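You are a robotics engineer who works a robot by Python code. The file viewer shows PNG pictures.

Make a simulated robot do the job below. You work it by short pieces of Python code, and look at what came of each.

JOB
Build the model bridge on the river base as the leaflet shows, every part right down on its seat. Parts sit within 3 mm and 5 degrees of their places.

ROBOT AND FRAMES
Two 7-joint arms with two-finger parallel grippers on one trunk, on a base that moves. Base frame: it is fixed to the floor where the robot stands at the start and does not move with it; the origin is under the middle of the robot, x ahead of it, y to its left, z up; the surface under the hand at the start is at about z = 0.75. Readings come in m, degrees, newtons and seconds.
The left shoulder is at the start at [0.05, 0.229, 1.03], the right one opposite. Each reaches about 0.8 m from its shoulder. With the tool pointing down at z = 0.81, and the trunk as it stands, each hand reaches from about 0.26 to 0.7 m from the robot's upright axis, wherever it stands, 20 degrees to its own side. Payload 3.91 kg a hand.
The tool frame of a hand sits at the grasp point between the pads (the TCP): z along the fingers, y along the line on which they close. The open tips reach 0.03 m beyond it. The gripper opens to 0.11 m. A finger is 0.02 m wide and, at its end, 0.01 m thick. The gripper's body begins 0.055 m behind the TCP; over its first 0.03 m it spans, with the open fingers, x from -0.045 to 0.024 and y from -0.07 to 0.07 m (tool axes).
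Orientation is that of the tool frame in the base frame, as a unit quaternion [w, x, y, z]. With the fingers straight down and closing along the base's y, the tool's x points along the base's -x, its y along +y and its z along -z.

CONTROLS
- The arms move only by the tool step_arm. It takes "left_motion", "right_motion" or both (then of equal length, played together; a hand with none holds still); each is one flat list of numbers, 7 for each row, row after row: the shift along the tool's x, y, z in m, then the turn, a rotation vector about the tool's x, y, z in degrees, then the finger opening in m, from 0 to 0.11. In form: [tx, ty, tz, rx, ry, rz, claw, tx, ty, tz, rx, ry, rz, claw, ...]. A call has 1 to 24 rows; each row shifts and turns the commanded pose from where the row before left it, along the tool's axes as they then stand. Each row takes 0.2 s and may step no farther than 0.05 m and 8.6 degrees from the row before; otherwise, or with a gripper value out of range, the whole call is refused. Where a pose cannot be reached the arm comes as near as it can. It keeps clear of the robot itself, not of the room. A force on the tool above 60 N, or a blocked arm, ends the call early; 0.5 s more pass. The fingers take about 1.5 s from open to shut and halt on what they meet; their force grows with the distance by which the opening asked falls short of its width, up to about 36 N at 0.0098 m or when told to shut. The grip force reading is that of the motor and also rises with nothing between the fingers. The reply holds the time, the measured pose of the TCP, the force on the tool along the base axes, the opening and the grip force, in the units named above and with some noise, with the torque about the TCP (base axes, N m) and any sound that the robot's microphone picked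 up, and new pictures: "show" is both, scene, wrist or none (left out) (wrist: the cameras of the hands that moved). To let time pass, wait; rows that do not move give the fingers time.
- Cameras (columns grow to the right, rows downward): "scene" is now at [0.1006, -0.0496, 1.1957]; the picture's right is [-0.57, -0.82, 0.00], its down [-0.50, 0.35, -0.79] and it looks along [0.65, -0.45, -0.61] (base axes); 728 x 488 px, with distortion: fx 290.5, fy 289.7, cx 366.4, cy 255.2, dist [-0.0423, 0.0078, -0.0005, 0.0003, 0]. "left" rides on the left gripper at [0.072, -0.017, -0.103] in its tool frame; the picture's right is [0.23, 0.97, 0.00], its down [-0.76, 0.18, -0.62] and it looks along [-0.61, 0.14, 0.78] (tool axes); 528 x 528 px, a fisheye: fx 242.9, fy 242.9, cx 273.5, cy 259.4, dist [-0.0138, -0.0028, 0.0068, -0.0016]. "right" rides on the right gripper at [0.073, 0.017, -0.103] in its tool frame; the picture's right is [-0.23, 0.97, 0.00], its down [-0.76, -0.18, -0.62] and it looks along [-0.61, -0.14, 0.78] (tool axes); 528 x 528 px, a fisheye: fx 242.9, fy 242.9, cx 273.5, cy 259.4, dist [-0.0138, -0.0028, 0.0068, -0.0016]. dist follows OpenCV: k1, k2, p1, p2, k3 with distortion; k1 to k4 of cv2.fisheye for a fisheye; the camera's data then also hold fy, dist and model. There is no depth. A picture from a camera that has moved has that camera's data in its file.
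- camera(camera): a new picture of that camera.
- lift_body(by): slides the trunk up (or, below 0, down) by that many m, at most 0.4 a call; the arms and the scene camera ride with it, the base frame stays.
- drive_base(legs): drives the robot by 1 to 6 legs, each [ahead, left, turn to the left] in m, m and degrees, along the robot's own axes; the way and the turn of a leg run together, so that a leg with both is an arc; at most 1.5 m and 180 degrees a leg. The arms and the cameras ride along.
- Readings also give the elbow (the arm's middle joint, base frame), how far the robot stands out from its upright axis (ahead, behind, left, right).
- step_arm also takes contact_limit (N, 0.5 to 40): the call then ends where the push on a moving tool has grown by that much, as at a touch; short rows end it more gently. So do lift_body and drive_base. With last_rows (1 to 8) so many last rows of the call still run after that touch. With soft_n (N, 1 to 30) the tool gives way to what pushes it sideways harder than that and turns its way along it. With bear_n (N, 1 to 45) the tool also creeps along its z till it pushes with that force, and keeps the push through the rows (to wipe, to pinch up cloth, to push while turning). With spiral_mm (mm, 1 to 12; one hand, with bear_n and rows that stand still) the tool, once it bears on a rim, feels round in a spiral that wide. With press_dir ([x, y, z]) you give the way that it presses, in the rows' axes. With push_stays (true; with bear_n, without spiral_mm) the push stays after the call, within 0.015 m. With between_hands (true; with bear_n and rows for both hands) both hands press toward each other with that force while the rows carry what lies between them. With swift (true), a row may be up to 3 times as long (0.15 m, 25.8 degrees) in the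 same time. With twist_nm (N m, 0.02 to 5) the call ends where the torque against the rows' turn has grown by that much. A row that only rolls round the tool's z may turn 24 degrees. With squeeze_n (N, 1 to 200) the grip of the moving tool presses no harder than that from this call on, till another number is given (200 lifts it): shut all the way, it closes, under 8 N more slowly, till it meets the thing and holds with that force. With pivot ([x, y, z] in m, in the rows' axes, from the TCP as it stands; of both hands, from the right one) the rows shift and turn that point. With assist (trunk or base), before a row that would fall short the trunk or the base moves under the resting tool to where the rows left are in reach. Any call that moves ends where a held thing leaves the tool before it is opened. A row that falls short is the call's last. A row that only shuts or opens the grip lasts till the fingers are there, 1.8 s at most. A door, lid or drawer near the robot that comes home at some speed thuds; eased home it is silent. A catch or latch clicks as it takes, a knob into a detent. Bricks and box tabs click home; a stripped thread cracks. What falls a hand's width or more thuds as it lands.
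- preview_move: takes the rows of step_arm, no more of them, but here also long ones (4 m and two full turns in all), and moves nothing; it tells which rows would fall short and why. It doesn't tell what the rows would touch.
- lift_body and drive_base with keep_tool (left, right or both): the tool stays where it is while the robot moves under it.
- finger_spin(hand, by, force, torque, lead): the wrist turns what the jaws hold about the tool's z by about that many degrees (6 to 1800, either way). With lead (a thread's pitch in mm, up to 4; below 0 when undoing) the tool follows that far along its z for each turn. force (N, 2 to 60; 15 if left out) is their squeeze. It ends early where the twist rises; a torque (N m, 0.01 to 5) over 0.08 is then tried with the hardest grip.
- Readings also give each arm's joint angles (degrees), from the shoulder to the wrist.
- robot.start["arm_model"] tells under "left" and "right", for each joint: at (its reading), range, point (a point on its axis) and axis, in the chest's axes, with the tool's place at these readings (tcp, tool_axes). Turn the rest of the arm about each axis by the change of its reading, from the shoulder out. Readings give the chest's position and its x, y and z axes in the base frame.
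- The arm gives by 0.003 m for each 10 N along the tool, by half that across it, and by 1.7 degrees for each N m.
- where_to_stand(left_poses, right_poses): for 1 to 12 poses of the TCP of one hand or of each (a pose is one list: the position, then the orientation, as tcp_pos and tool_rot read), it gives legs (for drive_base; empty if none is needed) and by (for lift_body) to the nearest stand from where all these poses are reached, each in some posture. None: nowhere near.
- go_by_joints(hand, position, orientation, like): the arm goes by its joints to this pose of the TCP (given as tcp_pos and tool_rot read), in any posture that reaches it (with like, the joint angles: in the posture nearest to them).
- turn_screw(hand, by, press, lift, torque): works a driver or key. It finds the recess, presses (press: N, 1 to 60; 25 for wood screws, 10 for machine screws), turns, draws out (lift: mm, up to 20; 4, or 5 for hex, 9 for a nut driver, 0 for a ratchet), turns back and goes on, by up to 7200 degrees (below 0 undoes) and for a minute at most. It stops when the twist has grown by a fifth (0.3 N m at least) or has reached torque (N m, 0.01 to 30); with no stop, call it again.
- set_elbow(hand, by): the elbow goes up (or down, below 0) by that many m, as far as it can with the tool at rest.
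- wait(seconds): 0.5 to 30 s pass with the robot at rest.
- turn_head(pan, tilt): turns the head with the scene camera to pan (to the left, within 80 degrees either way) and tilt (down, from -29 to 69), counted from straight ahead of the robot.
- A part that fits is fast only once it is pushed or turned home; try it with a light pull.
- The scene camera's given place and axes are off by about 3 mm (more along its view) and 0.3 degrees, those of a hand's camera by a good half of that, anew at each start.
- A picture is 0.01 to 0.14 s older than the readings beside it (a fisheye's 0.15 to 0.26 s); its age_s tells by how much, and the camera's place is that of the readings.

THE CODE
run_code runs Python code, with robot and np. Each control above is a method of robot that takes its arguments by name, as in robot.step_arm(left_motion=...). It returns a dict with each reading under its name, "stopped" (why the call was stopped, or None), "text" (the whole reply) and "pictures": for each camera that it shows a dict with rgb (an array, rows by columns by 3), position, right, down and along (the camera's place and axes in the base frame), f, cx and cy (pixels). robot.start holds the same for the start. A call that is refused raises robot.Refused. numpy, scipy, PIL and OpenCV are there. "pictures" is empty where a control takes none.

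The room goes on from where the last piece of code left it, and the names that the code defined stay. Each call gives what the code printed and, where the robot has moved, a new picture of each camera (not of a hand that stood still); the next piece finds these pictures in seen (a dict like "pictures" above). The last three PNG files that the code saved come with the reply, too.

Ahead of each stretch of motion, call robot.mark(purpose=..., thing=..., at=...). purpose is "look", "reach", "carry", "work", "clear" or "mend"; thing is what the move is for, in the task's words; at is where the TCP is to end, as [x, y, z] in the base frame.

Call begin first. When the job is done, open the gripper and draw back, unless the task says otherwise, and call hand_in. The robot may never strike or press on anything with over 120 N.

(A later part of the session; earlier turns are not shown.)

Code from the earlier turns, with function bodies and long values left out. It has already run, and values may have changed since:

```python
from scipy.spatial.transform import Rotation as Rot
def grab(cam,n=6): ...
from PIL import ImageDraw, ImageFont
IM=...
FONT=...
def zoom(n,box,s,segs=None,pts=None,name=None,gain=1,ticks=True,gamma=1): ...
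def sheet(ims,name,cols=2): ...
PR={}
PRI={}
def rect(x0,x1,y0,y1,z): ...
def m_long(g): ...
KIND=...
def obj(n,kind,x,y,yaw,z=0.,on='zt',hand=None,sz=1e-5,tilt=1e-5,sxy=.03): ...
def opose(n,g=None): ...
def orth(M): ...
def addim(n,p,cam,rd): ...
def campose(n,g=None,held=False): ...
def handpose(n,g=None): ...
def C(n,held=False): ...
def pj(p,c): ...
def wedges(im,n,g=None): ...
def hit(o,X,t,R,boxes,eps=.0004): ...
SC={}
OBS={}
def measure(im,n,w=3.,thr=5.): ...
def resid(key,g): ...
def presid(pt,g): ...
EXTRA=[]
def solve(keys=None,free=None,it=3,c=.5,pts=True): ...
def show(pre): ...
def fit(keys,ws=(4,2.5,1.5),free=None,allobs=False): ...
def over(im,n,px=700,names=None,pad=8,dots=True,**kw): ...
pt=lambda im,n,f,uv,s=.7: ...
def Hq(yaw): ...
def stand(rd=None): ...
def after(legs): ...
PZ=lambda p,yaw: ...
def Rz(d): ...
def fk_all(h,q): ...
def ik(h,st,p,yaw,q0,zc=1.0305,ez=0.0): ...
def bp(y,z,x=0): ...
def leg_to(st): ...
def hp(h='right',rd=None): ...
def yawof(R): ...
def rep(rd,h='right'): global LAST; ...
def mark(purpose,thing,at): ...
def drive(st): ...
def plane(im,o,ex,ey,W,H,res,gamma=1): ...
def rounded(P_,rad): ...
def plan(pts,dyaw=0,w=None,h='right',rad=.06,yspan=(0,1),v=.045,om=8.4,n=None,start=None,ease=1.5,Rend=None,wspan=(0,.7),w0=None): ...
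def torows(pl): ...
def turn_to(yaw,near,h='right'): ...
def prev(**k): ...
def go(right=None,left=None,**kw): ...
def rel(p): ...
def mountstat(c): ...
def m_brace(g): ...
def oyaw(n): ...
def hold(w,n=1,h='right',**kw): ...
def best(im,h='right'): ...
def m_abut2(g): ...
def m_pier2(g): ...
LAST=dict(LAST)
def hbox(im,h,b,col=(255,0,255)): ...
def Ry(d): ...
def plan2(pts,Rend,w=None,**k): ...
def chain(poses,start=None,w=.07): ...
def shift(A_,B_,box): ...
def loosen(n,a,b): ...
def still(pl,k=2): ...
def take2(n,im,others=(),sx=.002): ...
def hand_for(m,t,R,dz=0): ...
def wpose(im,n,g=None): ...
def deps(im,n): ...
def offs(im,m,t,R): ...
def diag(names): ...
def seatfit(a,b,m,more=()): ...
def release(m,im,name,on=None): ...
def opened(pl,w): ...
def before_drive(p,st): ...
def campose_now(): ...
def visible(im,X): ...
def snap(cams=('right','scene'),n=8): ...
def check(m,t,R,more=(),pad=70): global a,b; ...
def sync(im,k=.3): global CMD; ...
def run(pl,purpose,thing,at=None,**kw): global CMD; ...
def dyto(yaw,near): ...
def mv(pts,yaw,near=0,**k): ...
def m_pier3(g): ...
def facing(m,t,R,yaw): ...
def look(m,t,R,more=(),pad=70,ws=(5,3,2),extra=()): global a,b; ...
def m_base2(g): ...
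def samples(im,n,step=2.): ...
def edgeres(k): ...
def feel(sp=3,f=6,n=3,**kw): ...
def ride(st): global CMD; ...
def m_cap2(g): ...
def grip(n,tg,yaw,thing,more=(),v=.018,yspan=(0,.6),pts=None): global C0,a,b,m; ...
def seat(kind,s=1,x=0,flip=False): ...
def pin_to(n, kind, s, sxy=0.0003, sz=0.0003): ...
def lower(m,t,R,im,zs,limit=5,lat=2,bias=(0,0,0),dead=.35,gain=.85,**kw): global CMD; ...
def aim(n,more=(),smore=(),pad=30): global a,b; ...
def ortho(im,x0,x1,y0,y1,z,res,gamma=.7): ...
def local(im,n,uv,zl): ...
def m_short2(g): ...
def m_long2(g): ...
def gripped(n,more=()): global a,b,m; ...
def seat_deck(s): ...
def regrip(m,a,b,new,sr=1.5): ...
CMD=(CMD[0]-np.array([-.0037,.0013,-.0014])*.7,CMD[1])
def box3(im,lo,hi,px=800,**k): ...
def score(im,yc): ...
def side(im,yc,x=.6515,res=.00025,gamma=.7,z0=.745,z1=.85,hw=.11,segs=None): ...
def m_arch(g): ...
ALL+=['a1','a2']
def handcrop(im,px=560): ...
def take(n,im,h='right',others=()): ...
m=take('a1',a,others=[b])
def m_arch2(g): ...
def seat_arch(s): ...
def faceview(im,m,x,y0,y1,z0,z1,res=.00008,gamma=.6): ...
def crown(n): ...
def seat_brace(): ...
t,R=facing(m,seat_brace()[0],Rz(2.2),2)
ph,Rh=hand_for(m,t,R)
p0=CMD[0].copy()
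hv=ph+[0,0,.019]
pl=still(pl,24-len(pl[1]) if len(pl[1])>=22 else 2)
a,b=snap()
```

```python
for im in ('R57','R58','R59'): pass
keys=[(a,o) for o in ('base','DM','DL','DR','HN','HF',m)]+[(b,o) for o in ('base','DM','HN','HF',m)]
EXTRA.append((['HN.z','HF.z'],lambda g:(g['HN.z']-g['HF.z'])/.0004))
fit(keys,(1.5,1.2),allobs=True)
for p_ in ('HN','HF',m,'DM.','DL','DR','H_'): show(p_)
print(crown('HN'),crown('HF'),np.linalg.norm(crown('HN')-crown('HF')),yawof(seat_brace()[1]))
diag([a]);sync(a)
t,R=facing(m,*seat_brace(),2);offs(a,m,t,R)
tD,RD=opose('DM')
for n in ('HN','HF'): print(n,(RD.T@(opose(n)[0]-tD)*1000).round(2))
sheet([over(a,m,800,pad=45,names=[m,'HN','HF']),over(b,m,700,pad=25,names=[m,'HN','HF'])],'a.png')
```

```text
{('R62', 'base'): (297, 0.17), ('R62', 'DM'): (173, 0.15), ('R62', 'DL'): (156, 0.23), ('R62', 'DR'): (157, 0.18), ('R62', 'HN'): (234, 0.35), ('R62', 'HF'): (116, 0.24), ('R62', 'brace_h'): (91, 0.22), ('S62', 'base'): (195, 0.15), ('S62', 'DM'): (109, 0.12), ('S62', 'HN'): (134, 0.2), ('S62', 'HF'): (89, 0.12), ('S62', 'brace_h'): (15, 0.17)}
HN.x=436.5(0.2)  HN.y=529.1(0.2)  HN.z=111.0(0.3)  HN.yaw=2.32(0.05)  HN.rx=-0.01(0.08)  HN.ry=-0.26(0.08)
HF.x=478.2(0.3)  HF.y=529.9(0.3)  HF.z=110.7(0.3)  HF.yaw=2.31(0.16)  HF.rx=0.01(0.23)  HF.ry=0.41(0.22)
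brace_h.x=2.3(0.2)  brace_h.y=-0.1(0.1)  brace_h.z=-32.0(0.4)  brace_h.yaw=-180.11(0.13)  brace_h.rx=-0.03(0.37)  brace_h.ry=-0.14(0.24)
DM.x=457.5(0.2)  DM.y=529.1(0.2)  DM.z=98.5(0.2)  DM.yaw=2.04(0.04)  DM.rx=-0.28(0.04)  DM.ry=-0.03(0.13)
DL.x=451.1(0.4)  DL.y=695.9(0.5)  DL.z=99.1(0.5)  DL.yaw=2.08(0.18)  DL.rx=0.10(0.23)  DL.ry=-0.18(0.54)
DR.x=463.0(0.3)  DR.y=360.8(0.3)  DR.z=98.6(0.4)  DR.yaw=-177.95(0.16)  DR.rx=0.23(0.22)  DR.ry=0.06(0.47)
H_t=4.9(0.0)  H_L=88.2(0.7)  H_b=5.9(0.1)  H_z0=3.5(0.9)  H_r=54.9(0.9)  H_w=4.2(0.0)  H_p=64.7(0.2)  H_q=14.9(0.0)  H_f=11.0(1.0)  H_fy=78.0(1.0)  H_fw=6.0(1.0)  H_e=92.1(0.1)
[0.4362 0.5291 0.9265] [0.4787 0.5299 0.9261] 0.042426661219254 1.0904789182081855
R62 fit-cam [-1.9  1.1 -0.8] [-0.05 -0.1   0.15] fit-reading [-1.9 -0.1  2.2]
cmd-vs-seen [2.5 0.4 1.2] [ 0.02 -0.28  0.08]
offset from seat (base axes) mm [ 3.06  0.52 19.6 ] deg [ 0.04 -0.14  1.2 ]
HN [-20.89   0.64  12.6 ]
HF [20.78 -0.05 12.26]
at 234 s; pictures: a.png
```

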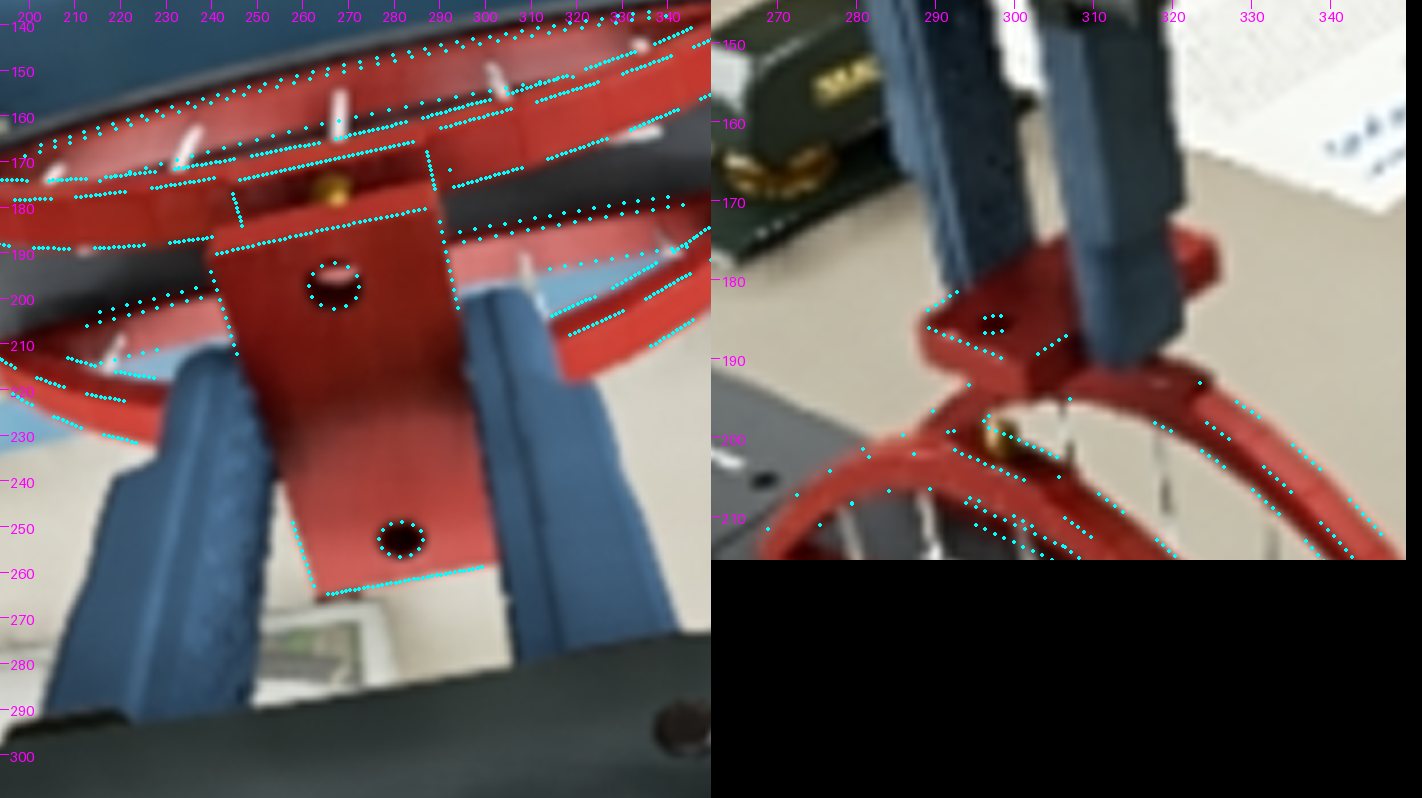

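```python
t,R=facing(m,seat_brace()[0],Rz(1.4),2)
mark('carry','brace',hand_for(m,t,R)[0])
rd=lower(m,t,R,a,[.0172,.014,.012,.0115,.0115,.0115],limit=4,lat=3,gain=.9)
d=check(m,t,R,more=('DM','HN','HF','DL','DR'),pad=45)
```

```text
corr [ -2.74  -0.54 -19.6 ] [ 0.    0.   -0.72] rows 6
t 235.3 stopped None | pos [0.4563 0.5306 0.9677] yaw 1.72 tilt [-0.15  0.05] F [ 0.2  0.4 -0.8] M [0.01 0.02 0.  ] w 0.0288 gf 36.1 q [102.4, -4.5, -84.9, 53.0, -82.6, 100.6, -81.4] elbow [0.49 0.24 1.1 ] stand [ 0.106  0.139 41.8  ]
   >> ["right joints allow a turn about the tool's z of: [260.0, -90.0]"]
pictures ['R63', 'S63']
{('R63', 'base'): (294, 0.17), ('S63', 'base'): (199, 0.14), ('S63', 'brace_h'): (14, 0.15), ('R63', 'brace_h'): (92, 0.25), ('R63', 'DM'): (177, 0.16), ('R63', 'HN'): (243, 0.37), ('R63', 'HF'): (119, 0.24), ('R63', 'DL'): (163, 0.21), ('R63', 'DR'): (161, 0.14), ('S63', 'DM'): (109, 0.12), ('S63', 'HN'): (134, 0.24), ('S63', 'HF'): (84, 0.14), ('S63', 'DL'): (81, 0.18), ('S63', 'DR'): (142, 0.16)}
R63 fit-cam [-1.   0.7  0.1] [ 0.05 -0.02  0.04] fit-reading [-1.  -0.2  1.6]
offset from seat (base axes) mm [ 0.34  0.99 10.94] deg [ 0.11 -0.08  0.29]
at 235 s; pictures: scene, right, a.png
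```

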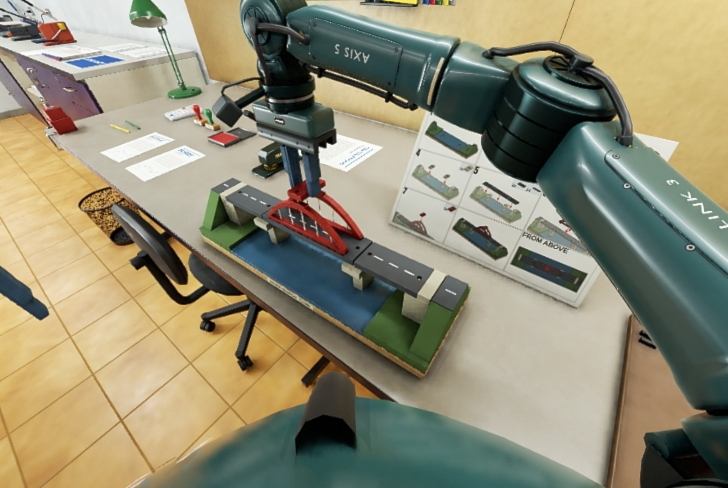

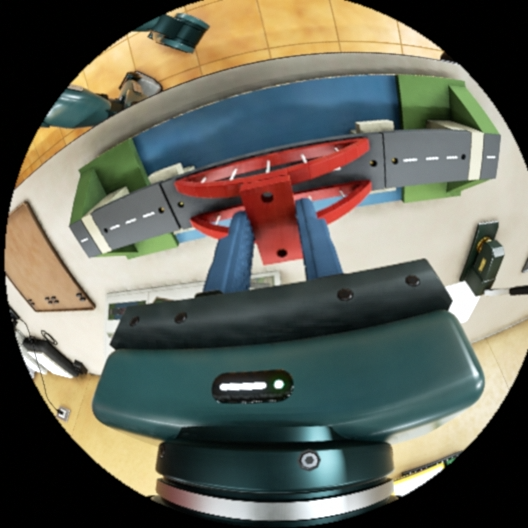

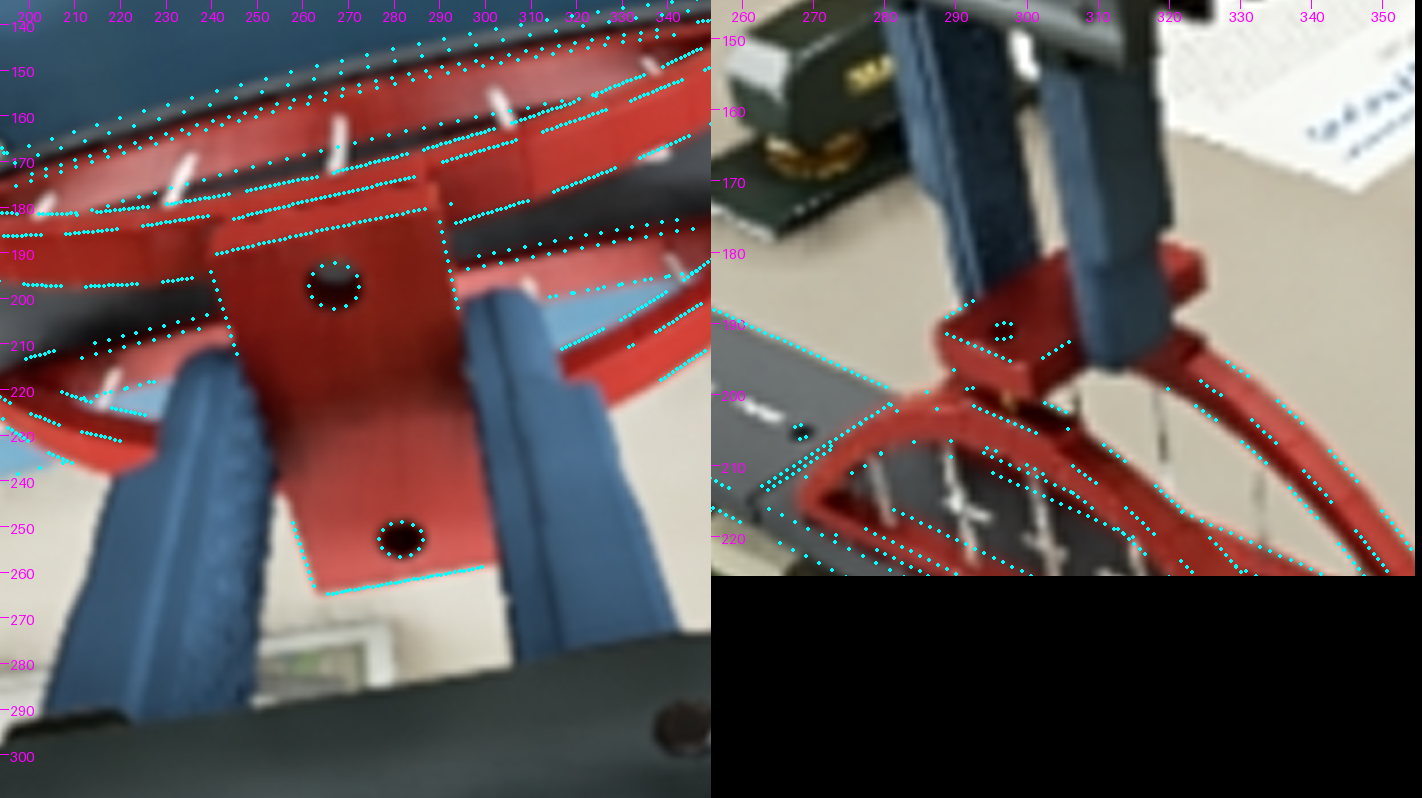

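```python
sync(a)
rd=lower(m,t,R,a,[.0103,.0093,.0078,.006,.004,.002,.0005,-.0005,-.0012],limit=4,lat=1,gain=1.0)
d=check(m,t,R,more=('DM','HN','HF','DL','DR'),pad=45)
```

```text
cmd-vs-seen [ 0.   0.9 -0.6] [ 0.08 -0.13  0.17]
corr [ -0.3   -0.99 -10.94] [ 0.    0.   -0.23] rows 9
t 237.9 stopped stopped in row 9 (right hand): the force on the tool changed by as much as was asked; the commanded pose now lies on the row's line, as far along as the tool got | pos [0.4548 0.5284 0.9597] yaw 1.20 tilt [-0.15  0.06] F [ 0.4 -0.   0.5] M [ 0.05 -0.    0.  ] w 0.0288 gf 36.7 q [101.4, -3.7, -85.4, 54.8, -83.0, 99.7, -79.9] elbow [0.49 0.24 1.1 ] stand [ 0.106  0.139 41.8  ]
   >> ["right joints allow a turn about the tool's z of: [250.0, -90.0]", "stopped in row 9 (right hand): the force on the tool changed by as much as was asked; the commanded pose now lies on the row's line, as far along as the tool got"]
pictures ['R64', 'S64']
{('R64', 'base'): (284, 0.18), ('S64', 'base'): (199, 0.18), ('S64', 'brace_h'): (14, 0.2), ('R64', 'brace_h'): (88, 0.28), ('R64', 'DM'): (177, 0.14), ('R64', 'HN'): (243, 0.36), ('R64', 'HF'): (104, 0.28), ('R64', 'DL'): (168, 0.2), ('R64', 'DR'): (164, 0.2), ('S64', 'DM'): (109, 0.16), ('S64', 'HN'): (118, 0.22), ('S64', 'HF'): (83, 0.16), ('S64', 'DL'): (81, 0.14), ('S64', 'DR'): (142, 0.13)}
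R64 fit-cam [0.5 0.2 0.2] [-0.03  0.03  0.01] fit-reading [-0.4  0.4 -0.2]
offset from seat (base axes) mm [-0.65 -0.65  1.18] deg [ 0.09  0.03 -0.24]
at 238 s; pictures: scene, right, a.png
```

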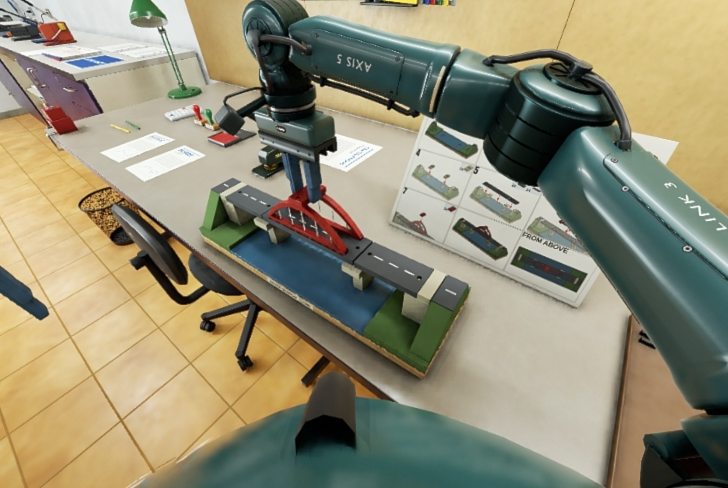

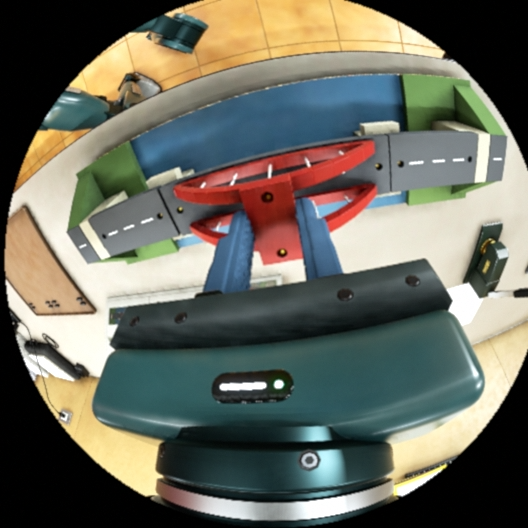

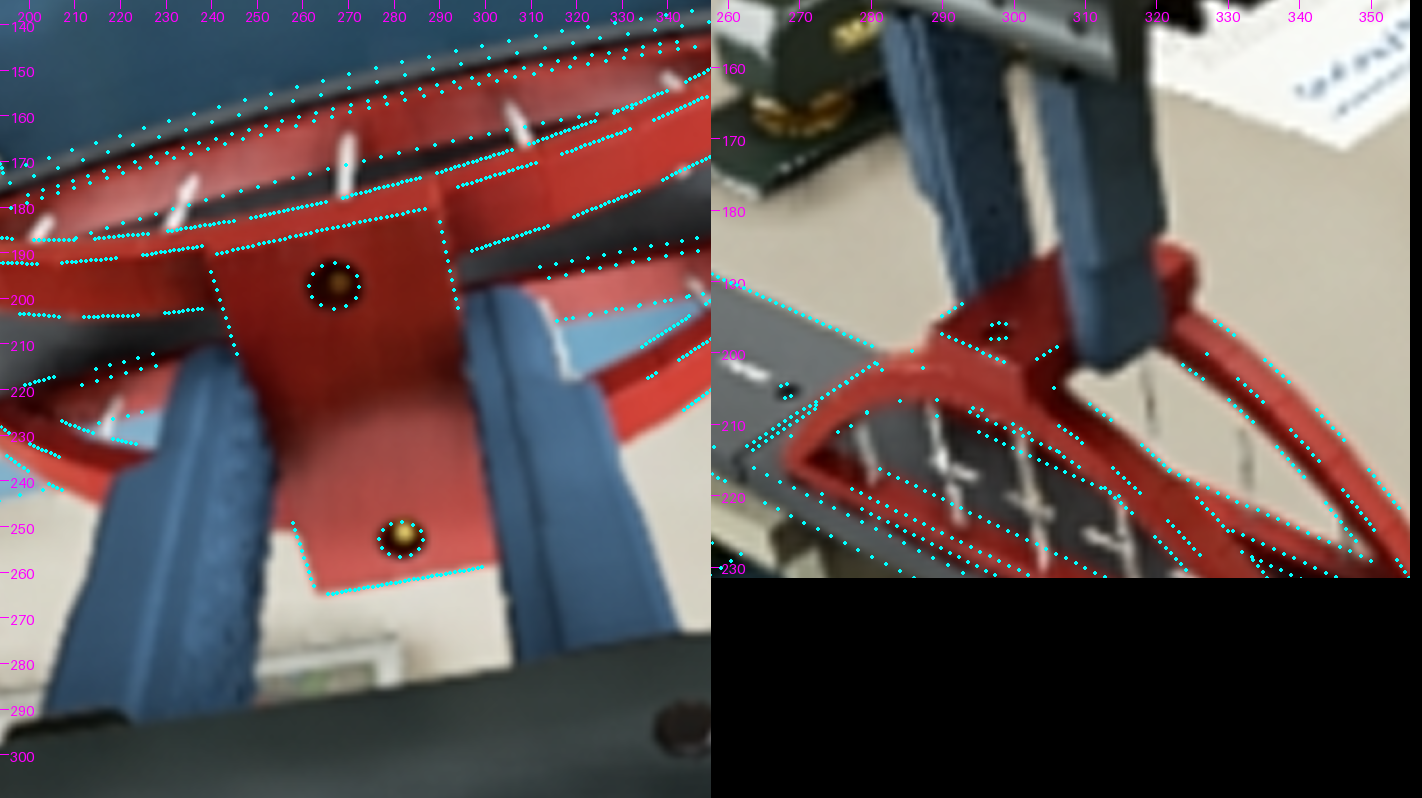

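```python
sync(a);release(m,a,'BR');PR['BR.z']-=.0008
p0=CMD[0].copy();mark('clear','brace',p0);hold(.06)
a0=a;a,b=snap()
for i in range(6): PR[f'{a}~{i}']=PR[f'{a0}~{i}']
fit([(a,o) for o in ('base','DM','DL','DR')],(2.5,1.5),free=lambda n:n.startswith(a+'~'))
fit([(b,'base')],(2,),free=lambda n:n.startswith(b+'~'))
fit([(a,'BR')],(2.5,1.5),free=lambda n:n.startswith('BR'))
fit([(a,o) for o in ('base','DM','DL','DR','HN','HF','BR')]+[(b,o) for o in ('base','BR','DM','HN','HF')],(1.2,),allobs=True)
show('BR');print(seat_brace()[0]-[0,0,PR['zt']])
sheet([over(a,'BR',800,pad=45,names=['BR','HN','HF']),over(b,'BR',700,pad=25,names=['BR','HN','HF'])],'a.png')
```

```text
cmd-vs-seen [-0.6 -0.6  2.4] [ 0.03  0.02 -0.18]
t 238.6 stopped None | pos [0.4548 0.5283 0.9597] yaw 1.20 tilt [-0.15  0.06] F [-0.  -0.5  0.4] M [ 0.02 -0.04  0.01] w 0.06 gf 0.0 q [101.4, -3.7, -85.4, 54.9, -83.0, 99.7, -79.9] elbow [0.49 0.24 1.1 ] stand [ 0.106  0.139 41.8  ]
   >> ["right joints allow a turn about the tool's z of: [250.0, -90.0]"]
pictures ['R65', 'S65']
{('R65', 'base'): (292, 0.17), ('R65', 'DM'): (174, 0.16), ('R65', 'DL'): (165, 0.19), ('R65', 'DR'): (167, 0.15)}
{('S65', 'base'): (202, 0.16)}
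{('R65', 'BR'): (137, 0.25)}
{('R65', 'base'): (289, 0.15), ('R65', 'DM'): (173, 0.14), ('R65', 'DL'): (163, 0.18), ('R65', 'DR'): (164, 0.13), ('R65', 'HN'): (250, 0.44), ('R65', 'HF'): (119, 0.16), ('R65', 'BR'): (132, 0.18), ('S65', 'base'): (195, 0.13), ('S65', 'BR'): (26, 0.27), ('S65', 'DM'): (109, 0.11), ('S65', 'HN'): (131, 0.23), ('S65', 'HF'): (79, 0.13)}
BR.x=456.7(0.3)  BR.y=528.8(0.3)  BR.z=176.9(0.4)  BR.yaw=-178.83(0.20)  BR.rx=0.12(0.72)  BR.ry=-0.39(0.32)
[0.4575 0.5294 0.1755]
at 239 s; pictures: scene, right, a.png
```

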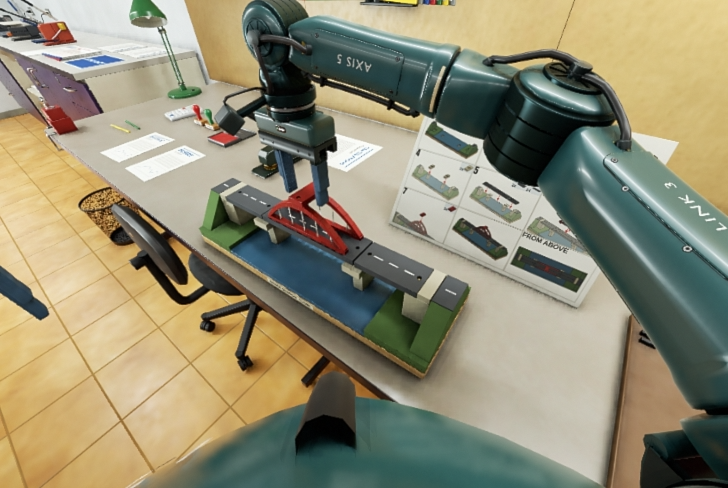

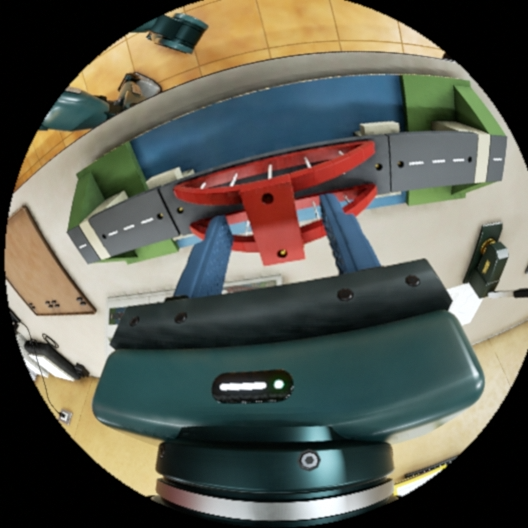

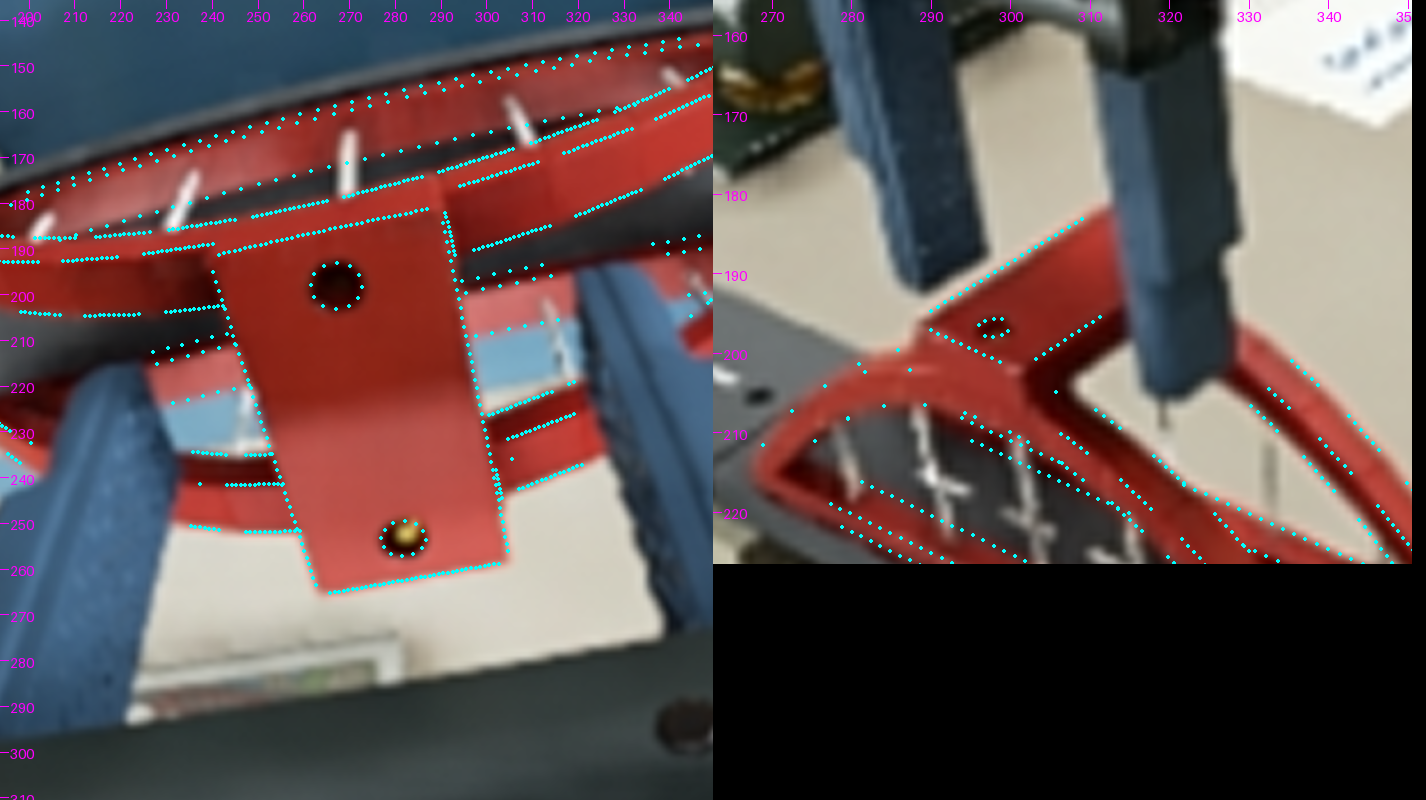

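```python
_m_brace=m_brace
def m_brace2(g):
    E,B=_m_brace(g);x,y=g['K_x'],g['K_y'];return E+rect(-x,x,-y,y,0),B
KIND['brace']=(m_brace2,'K_')
print([k for k in OBS if k[1].startswith('brace')],PRI['K_h'])
sheet([over('R54','brace',500,pad=8,gamma=.7),over('R55','brace',500,pad=8,gamma=.7),over('R60','brace',500,pad=8,gamma=.7),over('R61','brace_h',500,pad=8,gamma=.7),over('S25','brace',500,pad=8,gamma=.7),over('S63','brace_h',500,pad=8,gamma=.7)],'a.png',3)
zoom(a,(232,165,302,205),18,gamma=.55).save('b.png')
```

```text
[('R4', 'brace'), ('R3', 'brace'), ('S2', 'brace'), ('R5', 'brace'), ('R14', 'brace'), ('R25', 'brace'), ('S25', 'brace'), ('R26', 'brace'), ('R54', 'brace'), ('R55', 'brace'), ('R60', 'brace'), ('R61', 'brace_h'), ('R62', 'brace_h'), ('S62', 'brace_h'), ('S63', 'brace_h'), ('R63', 'brace_h'), ('S64', 'brace_h'), ('R64', 'brace_h')] (0.008, 0.01)
at 239 s; pictures: a.png, b.png
```

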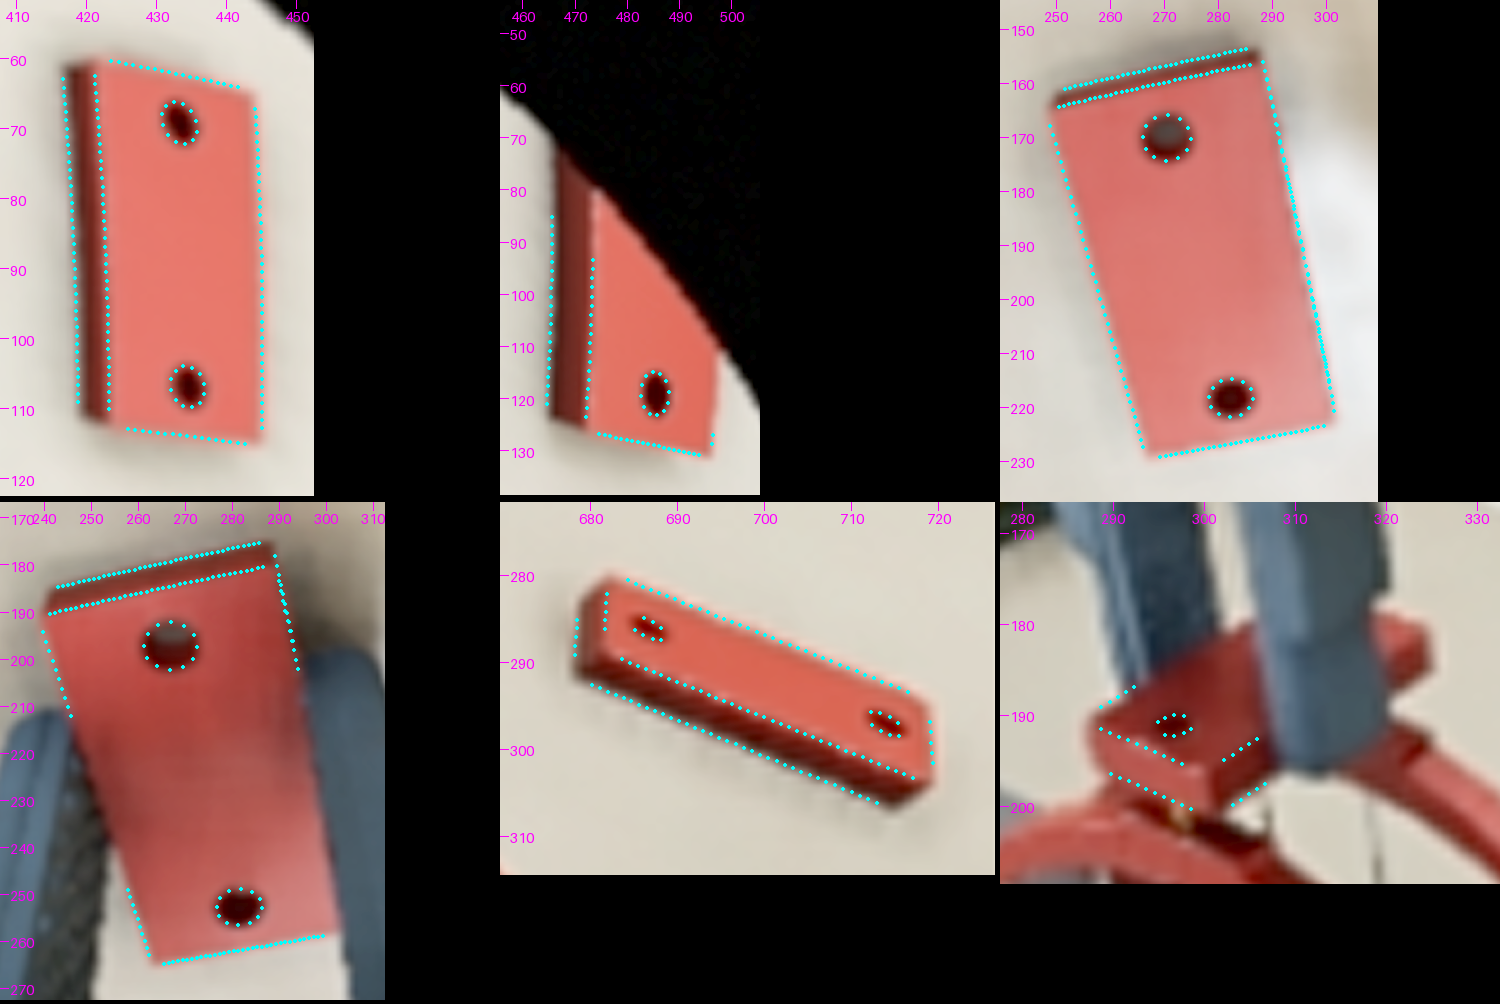

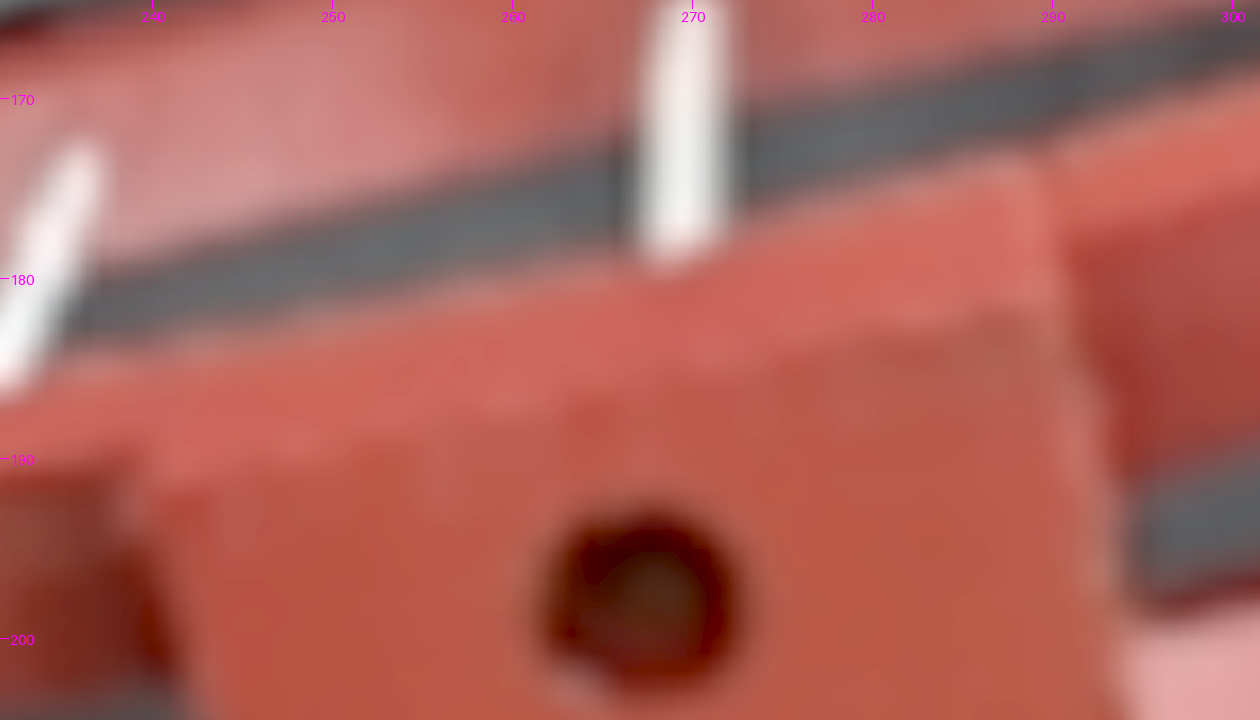

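```python
p0=CMD[0].copy();end=np.array([.53,.20,.975])
pl=mv([p0+[0,0,.038],p0+[.025,-.12,.035],end],-25,0,w=.06,rad=.018,v=.04,ease=3,yspan=(.2,1))
pl=(pl[0],[(p,R_,.06 if i<4 else .11) for i,(p,R_,w) in enumerate(pl[1])])
for p,R_,w in pl[1]: print(p.round(3),round(yawof(R_),1),w)
run(pl,'clear','brace')
a,b=snap()
addim('XF',grab('scene',24),'scene',LAST);SC['XF']=list(ALL);loosen('XF',.0008,.08);IM['XF']['sh']=IM[b]['sh']
fit([('XF','base')],(3,2),free=lambda n:n.startswith('XF~'))
fit([('XF',o) for o in ('base','DM','DL','DR','HN','HF','BR')],(1.2,),allobs=True)
show('BR');print(seat_brace()[0]-[0,0,PR['zt']])
sheet([over('XF','BR',800,pad=14,names=['BR','HN','HF']),over('XF','BR',800,pad=14,dots=False,gamma=.7)],'a.png')
zoom('XF',(190,160,480,390),5.5).save('b.png')
```

```text
[0.454 0.529 0.965] 1.4 0.06
[0.455 0.529 0.983] 1.4 0.06
[0.459 0.508 0.997] 1.4 0.06
[0.467 0.471 0.996] -0.1 0.06
[0.474 0.434 0.995] -3.4 0.11
[0.482 0.397 0.993] -6.8 0.11
[0.491 0.36  0.99 ] -10.2 0.11
[0.5   0.324 0.987] -13.6 0.11
[0.509 0.287 0.983] -17.0 0.11
[0.518 0.251 0.98 ] -20.3 0.11
[0.525 0.222 0.977] -22.9 0.11
[0.529 0.206 0.976] -24.5 0.11
[0.53  0.2   0.975] -25.0 0.11
t 241.6 stopped None | pos [0.529  0.1994 0.9736] yaw -25.15 tilt [ 0.25 -0.06] F [ 0.  -0.4  1.1] M [ 0.07 -0.02 -0.01] w 0.1096 gf 0.0 q [104.0, 60.8, -79.5, 121.7, -71.5, 105.2, -49.2] elbow [ 0.59 -0.08  1.08] stand [ 0.106  0.139 41.8  ]
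   >> ["right joints allow a turn about the tool's z of: [220.0, -120.0]"]
pictures ['R66', 'S66']
{('XF', 'base'): (208, 0.15)}
{('XF', 'base'): (205, 0.13), ('XF', 'DM'): (110, 0.11), ('XF', 'DL'): (81, 0.11), ('XF', 'DR'): (140, 0.13), ('XF', 'HN'): (128, 0.17), ('XF', 'HF'): (83, 0.15), ('XF', 'BR'): (58, 0.24)}
BR.x=456.7(0.2)  BR.y=528.8(0.2)  BR.z=176.9(0.3)  BR.yaw=-178.80(0.19)  BR.rx=0.10(0.62)  BR.ry=-0.33(0.27)
[0.4575 0.5293 0.1755]
at 242 s; pictures: scene, right, a.png, b.png
```

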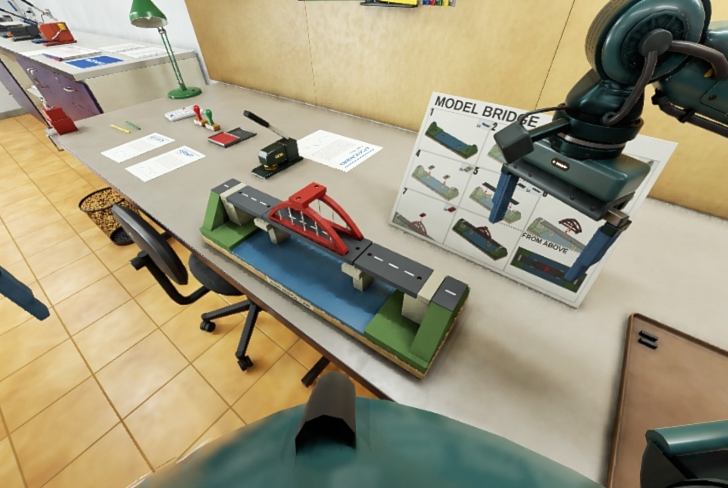

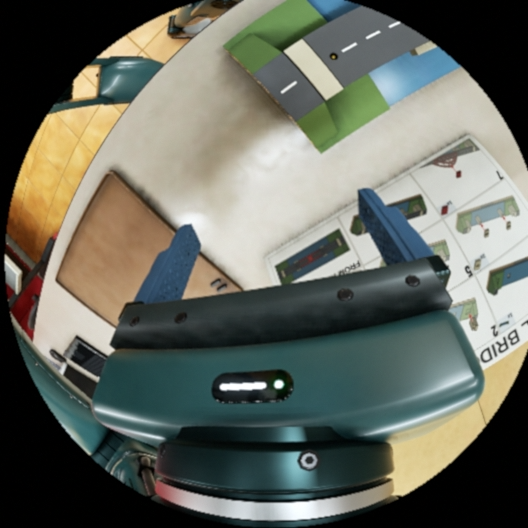

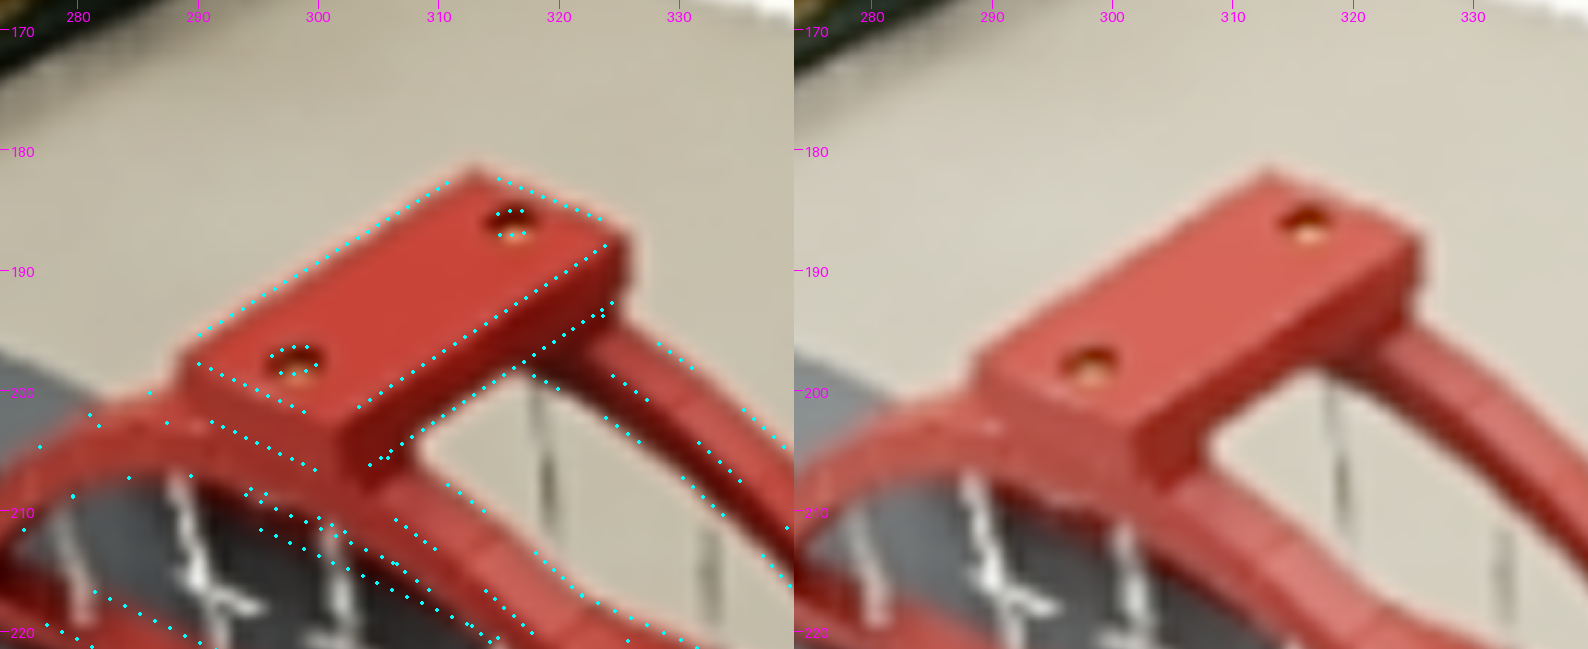

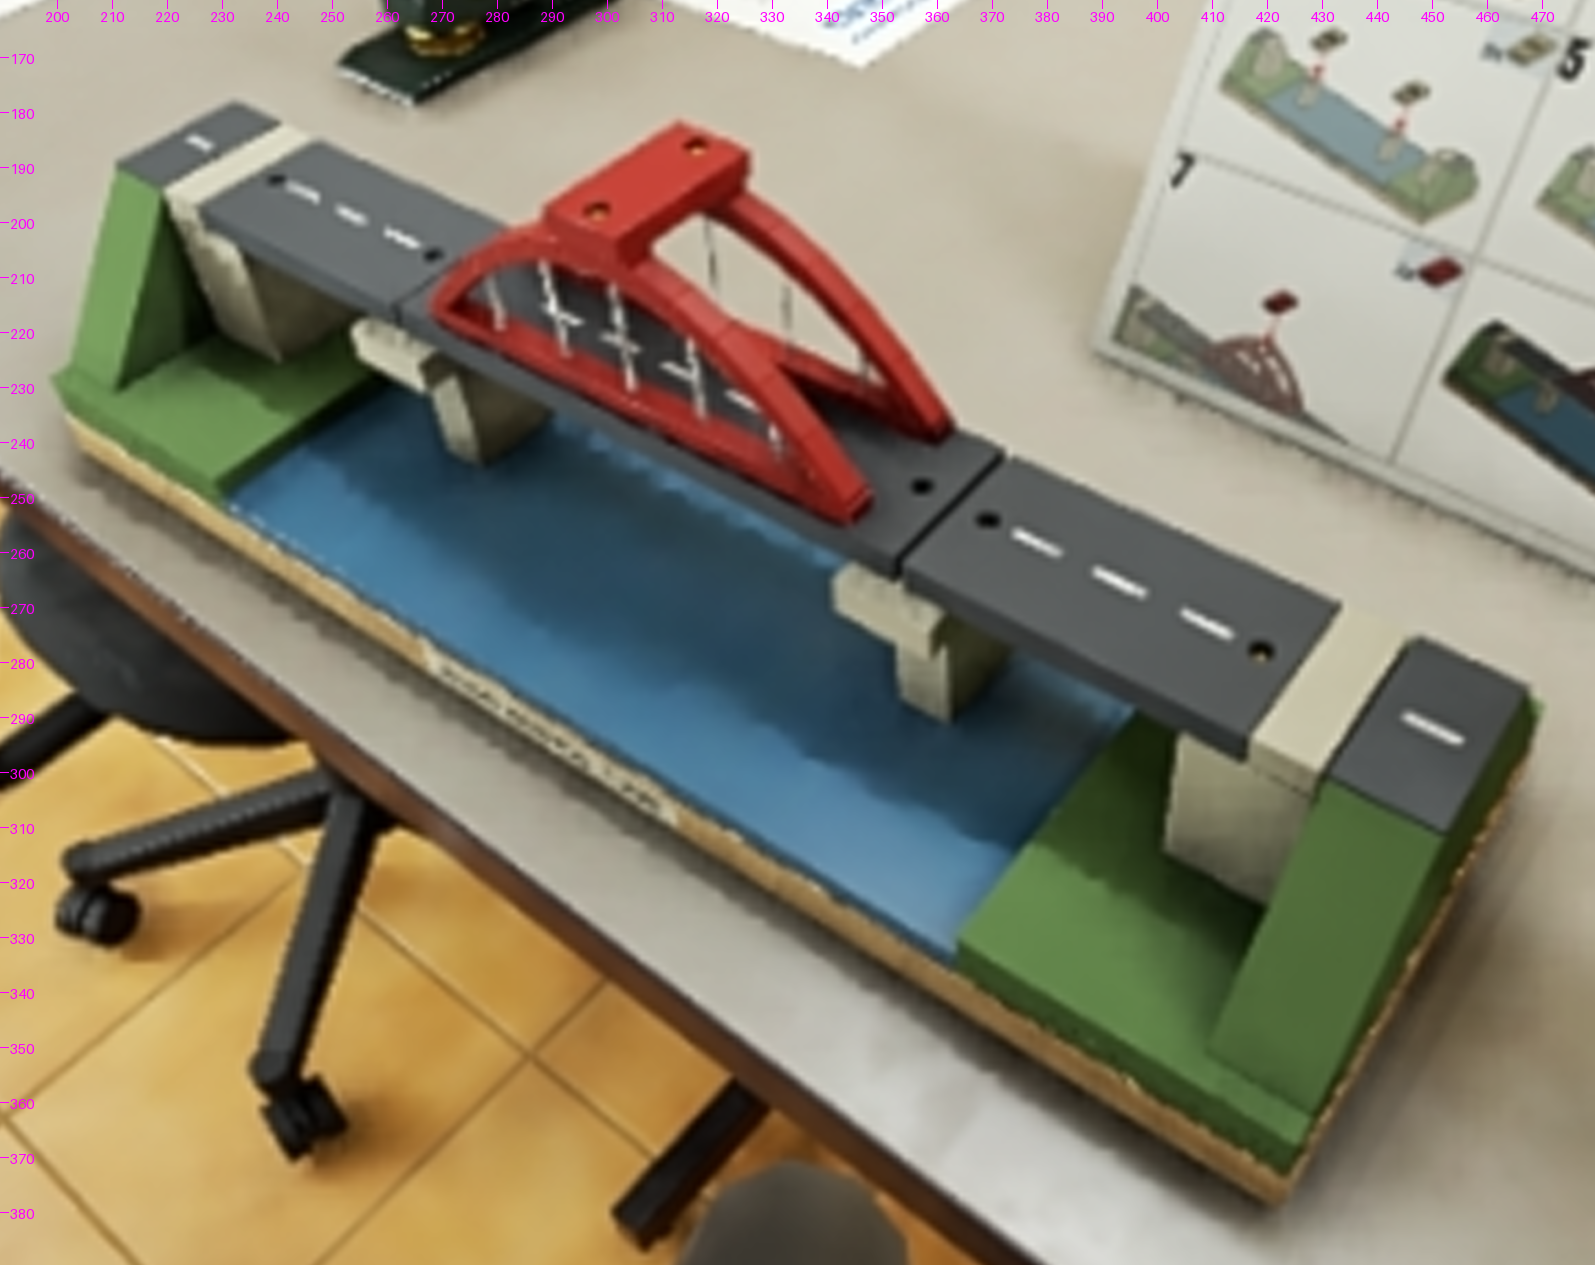

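```python
def rectify(im,yloc,res=.00008,gamma=.6):
    tD,RD=opose('DM');o=tD+RD@[-.04,yloc,0];o[2]=.945
    I_=plane(im,o,RD[:,0],(0,0,-1),.08,.035,res,gamma);d=ImageDraw.Draw(I_)
    for z in range(912,945,2): Y=(.945-z/1000)/res;d.line([0,Y,14,Y],fill=(0,0,255));d.text((16,Y-7),str(z),fill=(0,0,255),font=FONT)
    return I_
fit([('S60','base')],(1.5,),free=lambda n:n.startswith('S60~'))
sheet([rectify('S60',-.0147),rectify('XF',-.0147),rectify('S63',-.0147)],'a.png',1)
tB,RB=opose('base')
for n in ('AR','AL','PRt','PL','CR','CL','DR','DM','DL','HN','HF','BR'):
    to,Ro=opose(n);e=Rot.from_matrix(RB.T@Ro).as_euler('ZYX',degrees=True)
    print(n,(RB.T@(to-tB)*1000).round(1),'yaw',round((e[0]+45)%90-45,1),'tilt',e[1:].round(1))
```

```text
{('S60', 'base'): (207, 0.14)}
AR [  -0.3 -224.6   29.9] yaw 0.1 tilt [ 0. -0.]
AL [ -0.7 225.5  29.9] yaw -0.0 tilt [0.3 0.4]
PRt [   0.1 -109.7   22. ] yaw 0.1 tilt [ 0.2 -0.2]
PL [  0.2 109.9  21.9] yaw -0.3 tilt [-0.  -0.3]
CR [   0.  -109.7   84.5] yaw -0.3 tilt [0.3 0.7]
CL [ -0.3 110.1  84.4] yaw 0.1 tilt [ 0.4 -0.4]
DR [  -0.9 -167.7   98.5] yaw -0.0 tilt [-0.2  0.1]
DM [-0.3  0.7 98.4] yaw -0.0 tilt [ 0.  -0.3]
DL [ -0.5 167.9  98.6] yaw 0.0 tilt [-0.   0.2]
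HN [-21.2   1.3 111.1] yaw 0.2 tilt [-0.3  0. ]
HF [ 20.5   0.5 110.7] yaw 0.2 tilt [0.5 0.1]
BR [ -1.1   0.4 176.9] yaw -0.9 tilt [-0.3  0.1]
at 242 s; pictures: a.png
```

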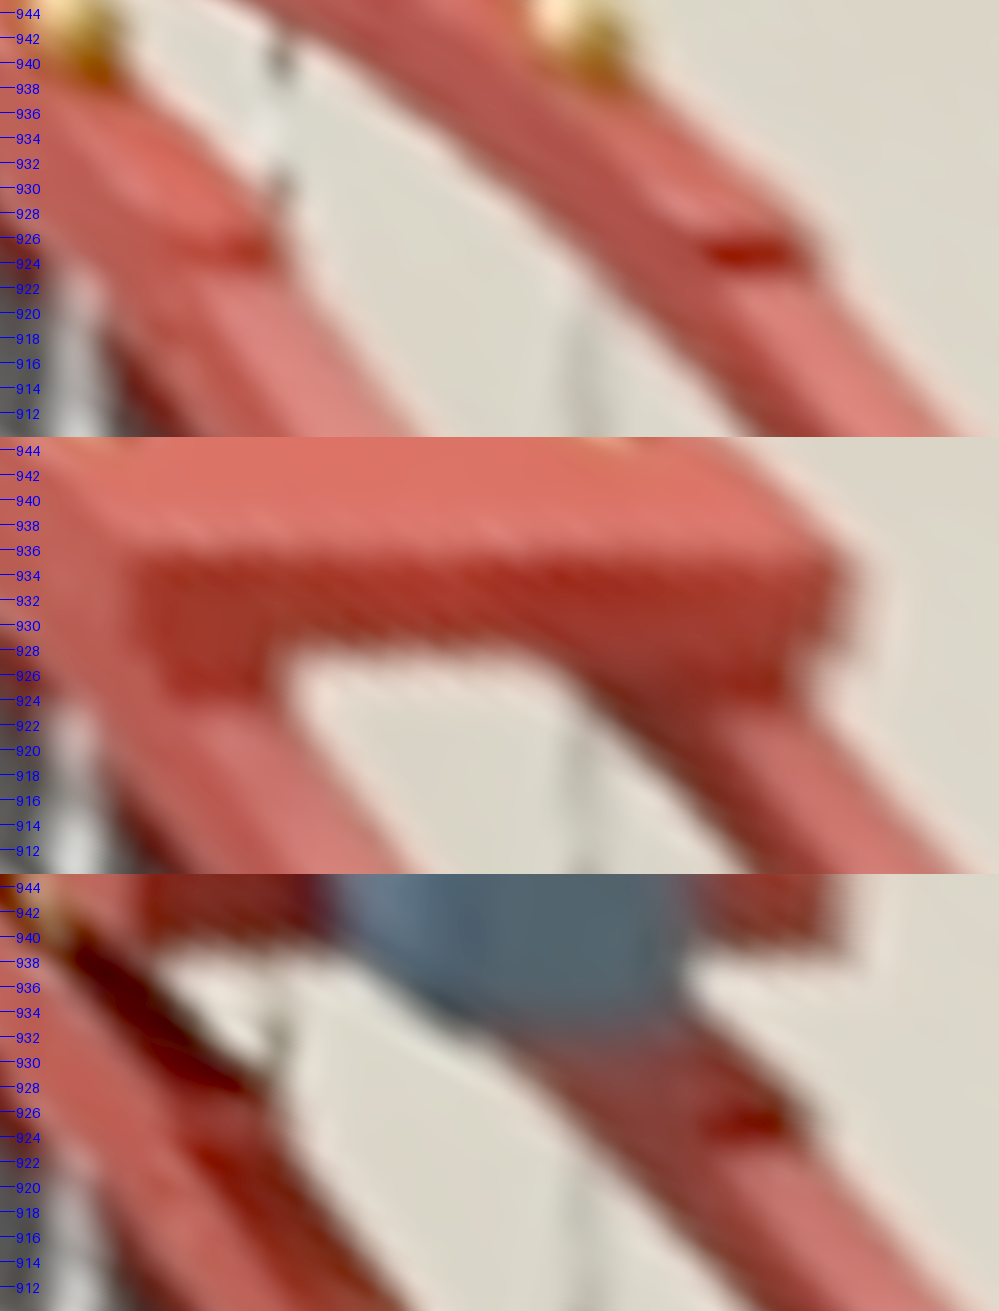

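Request:
hand_in()

```text
Handed in.
```

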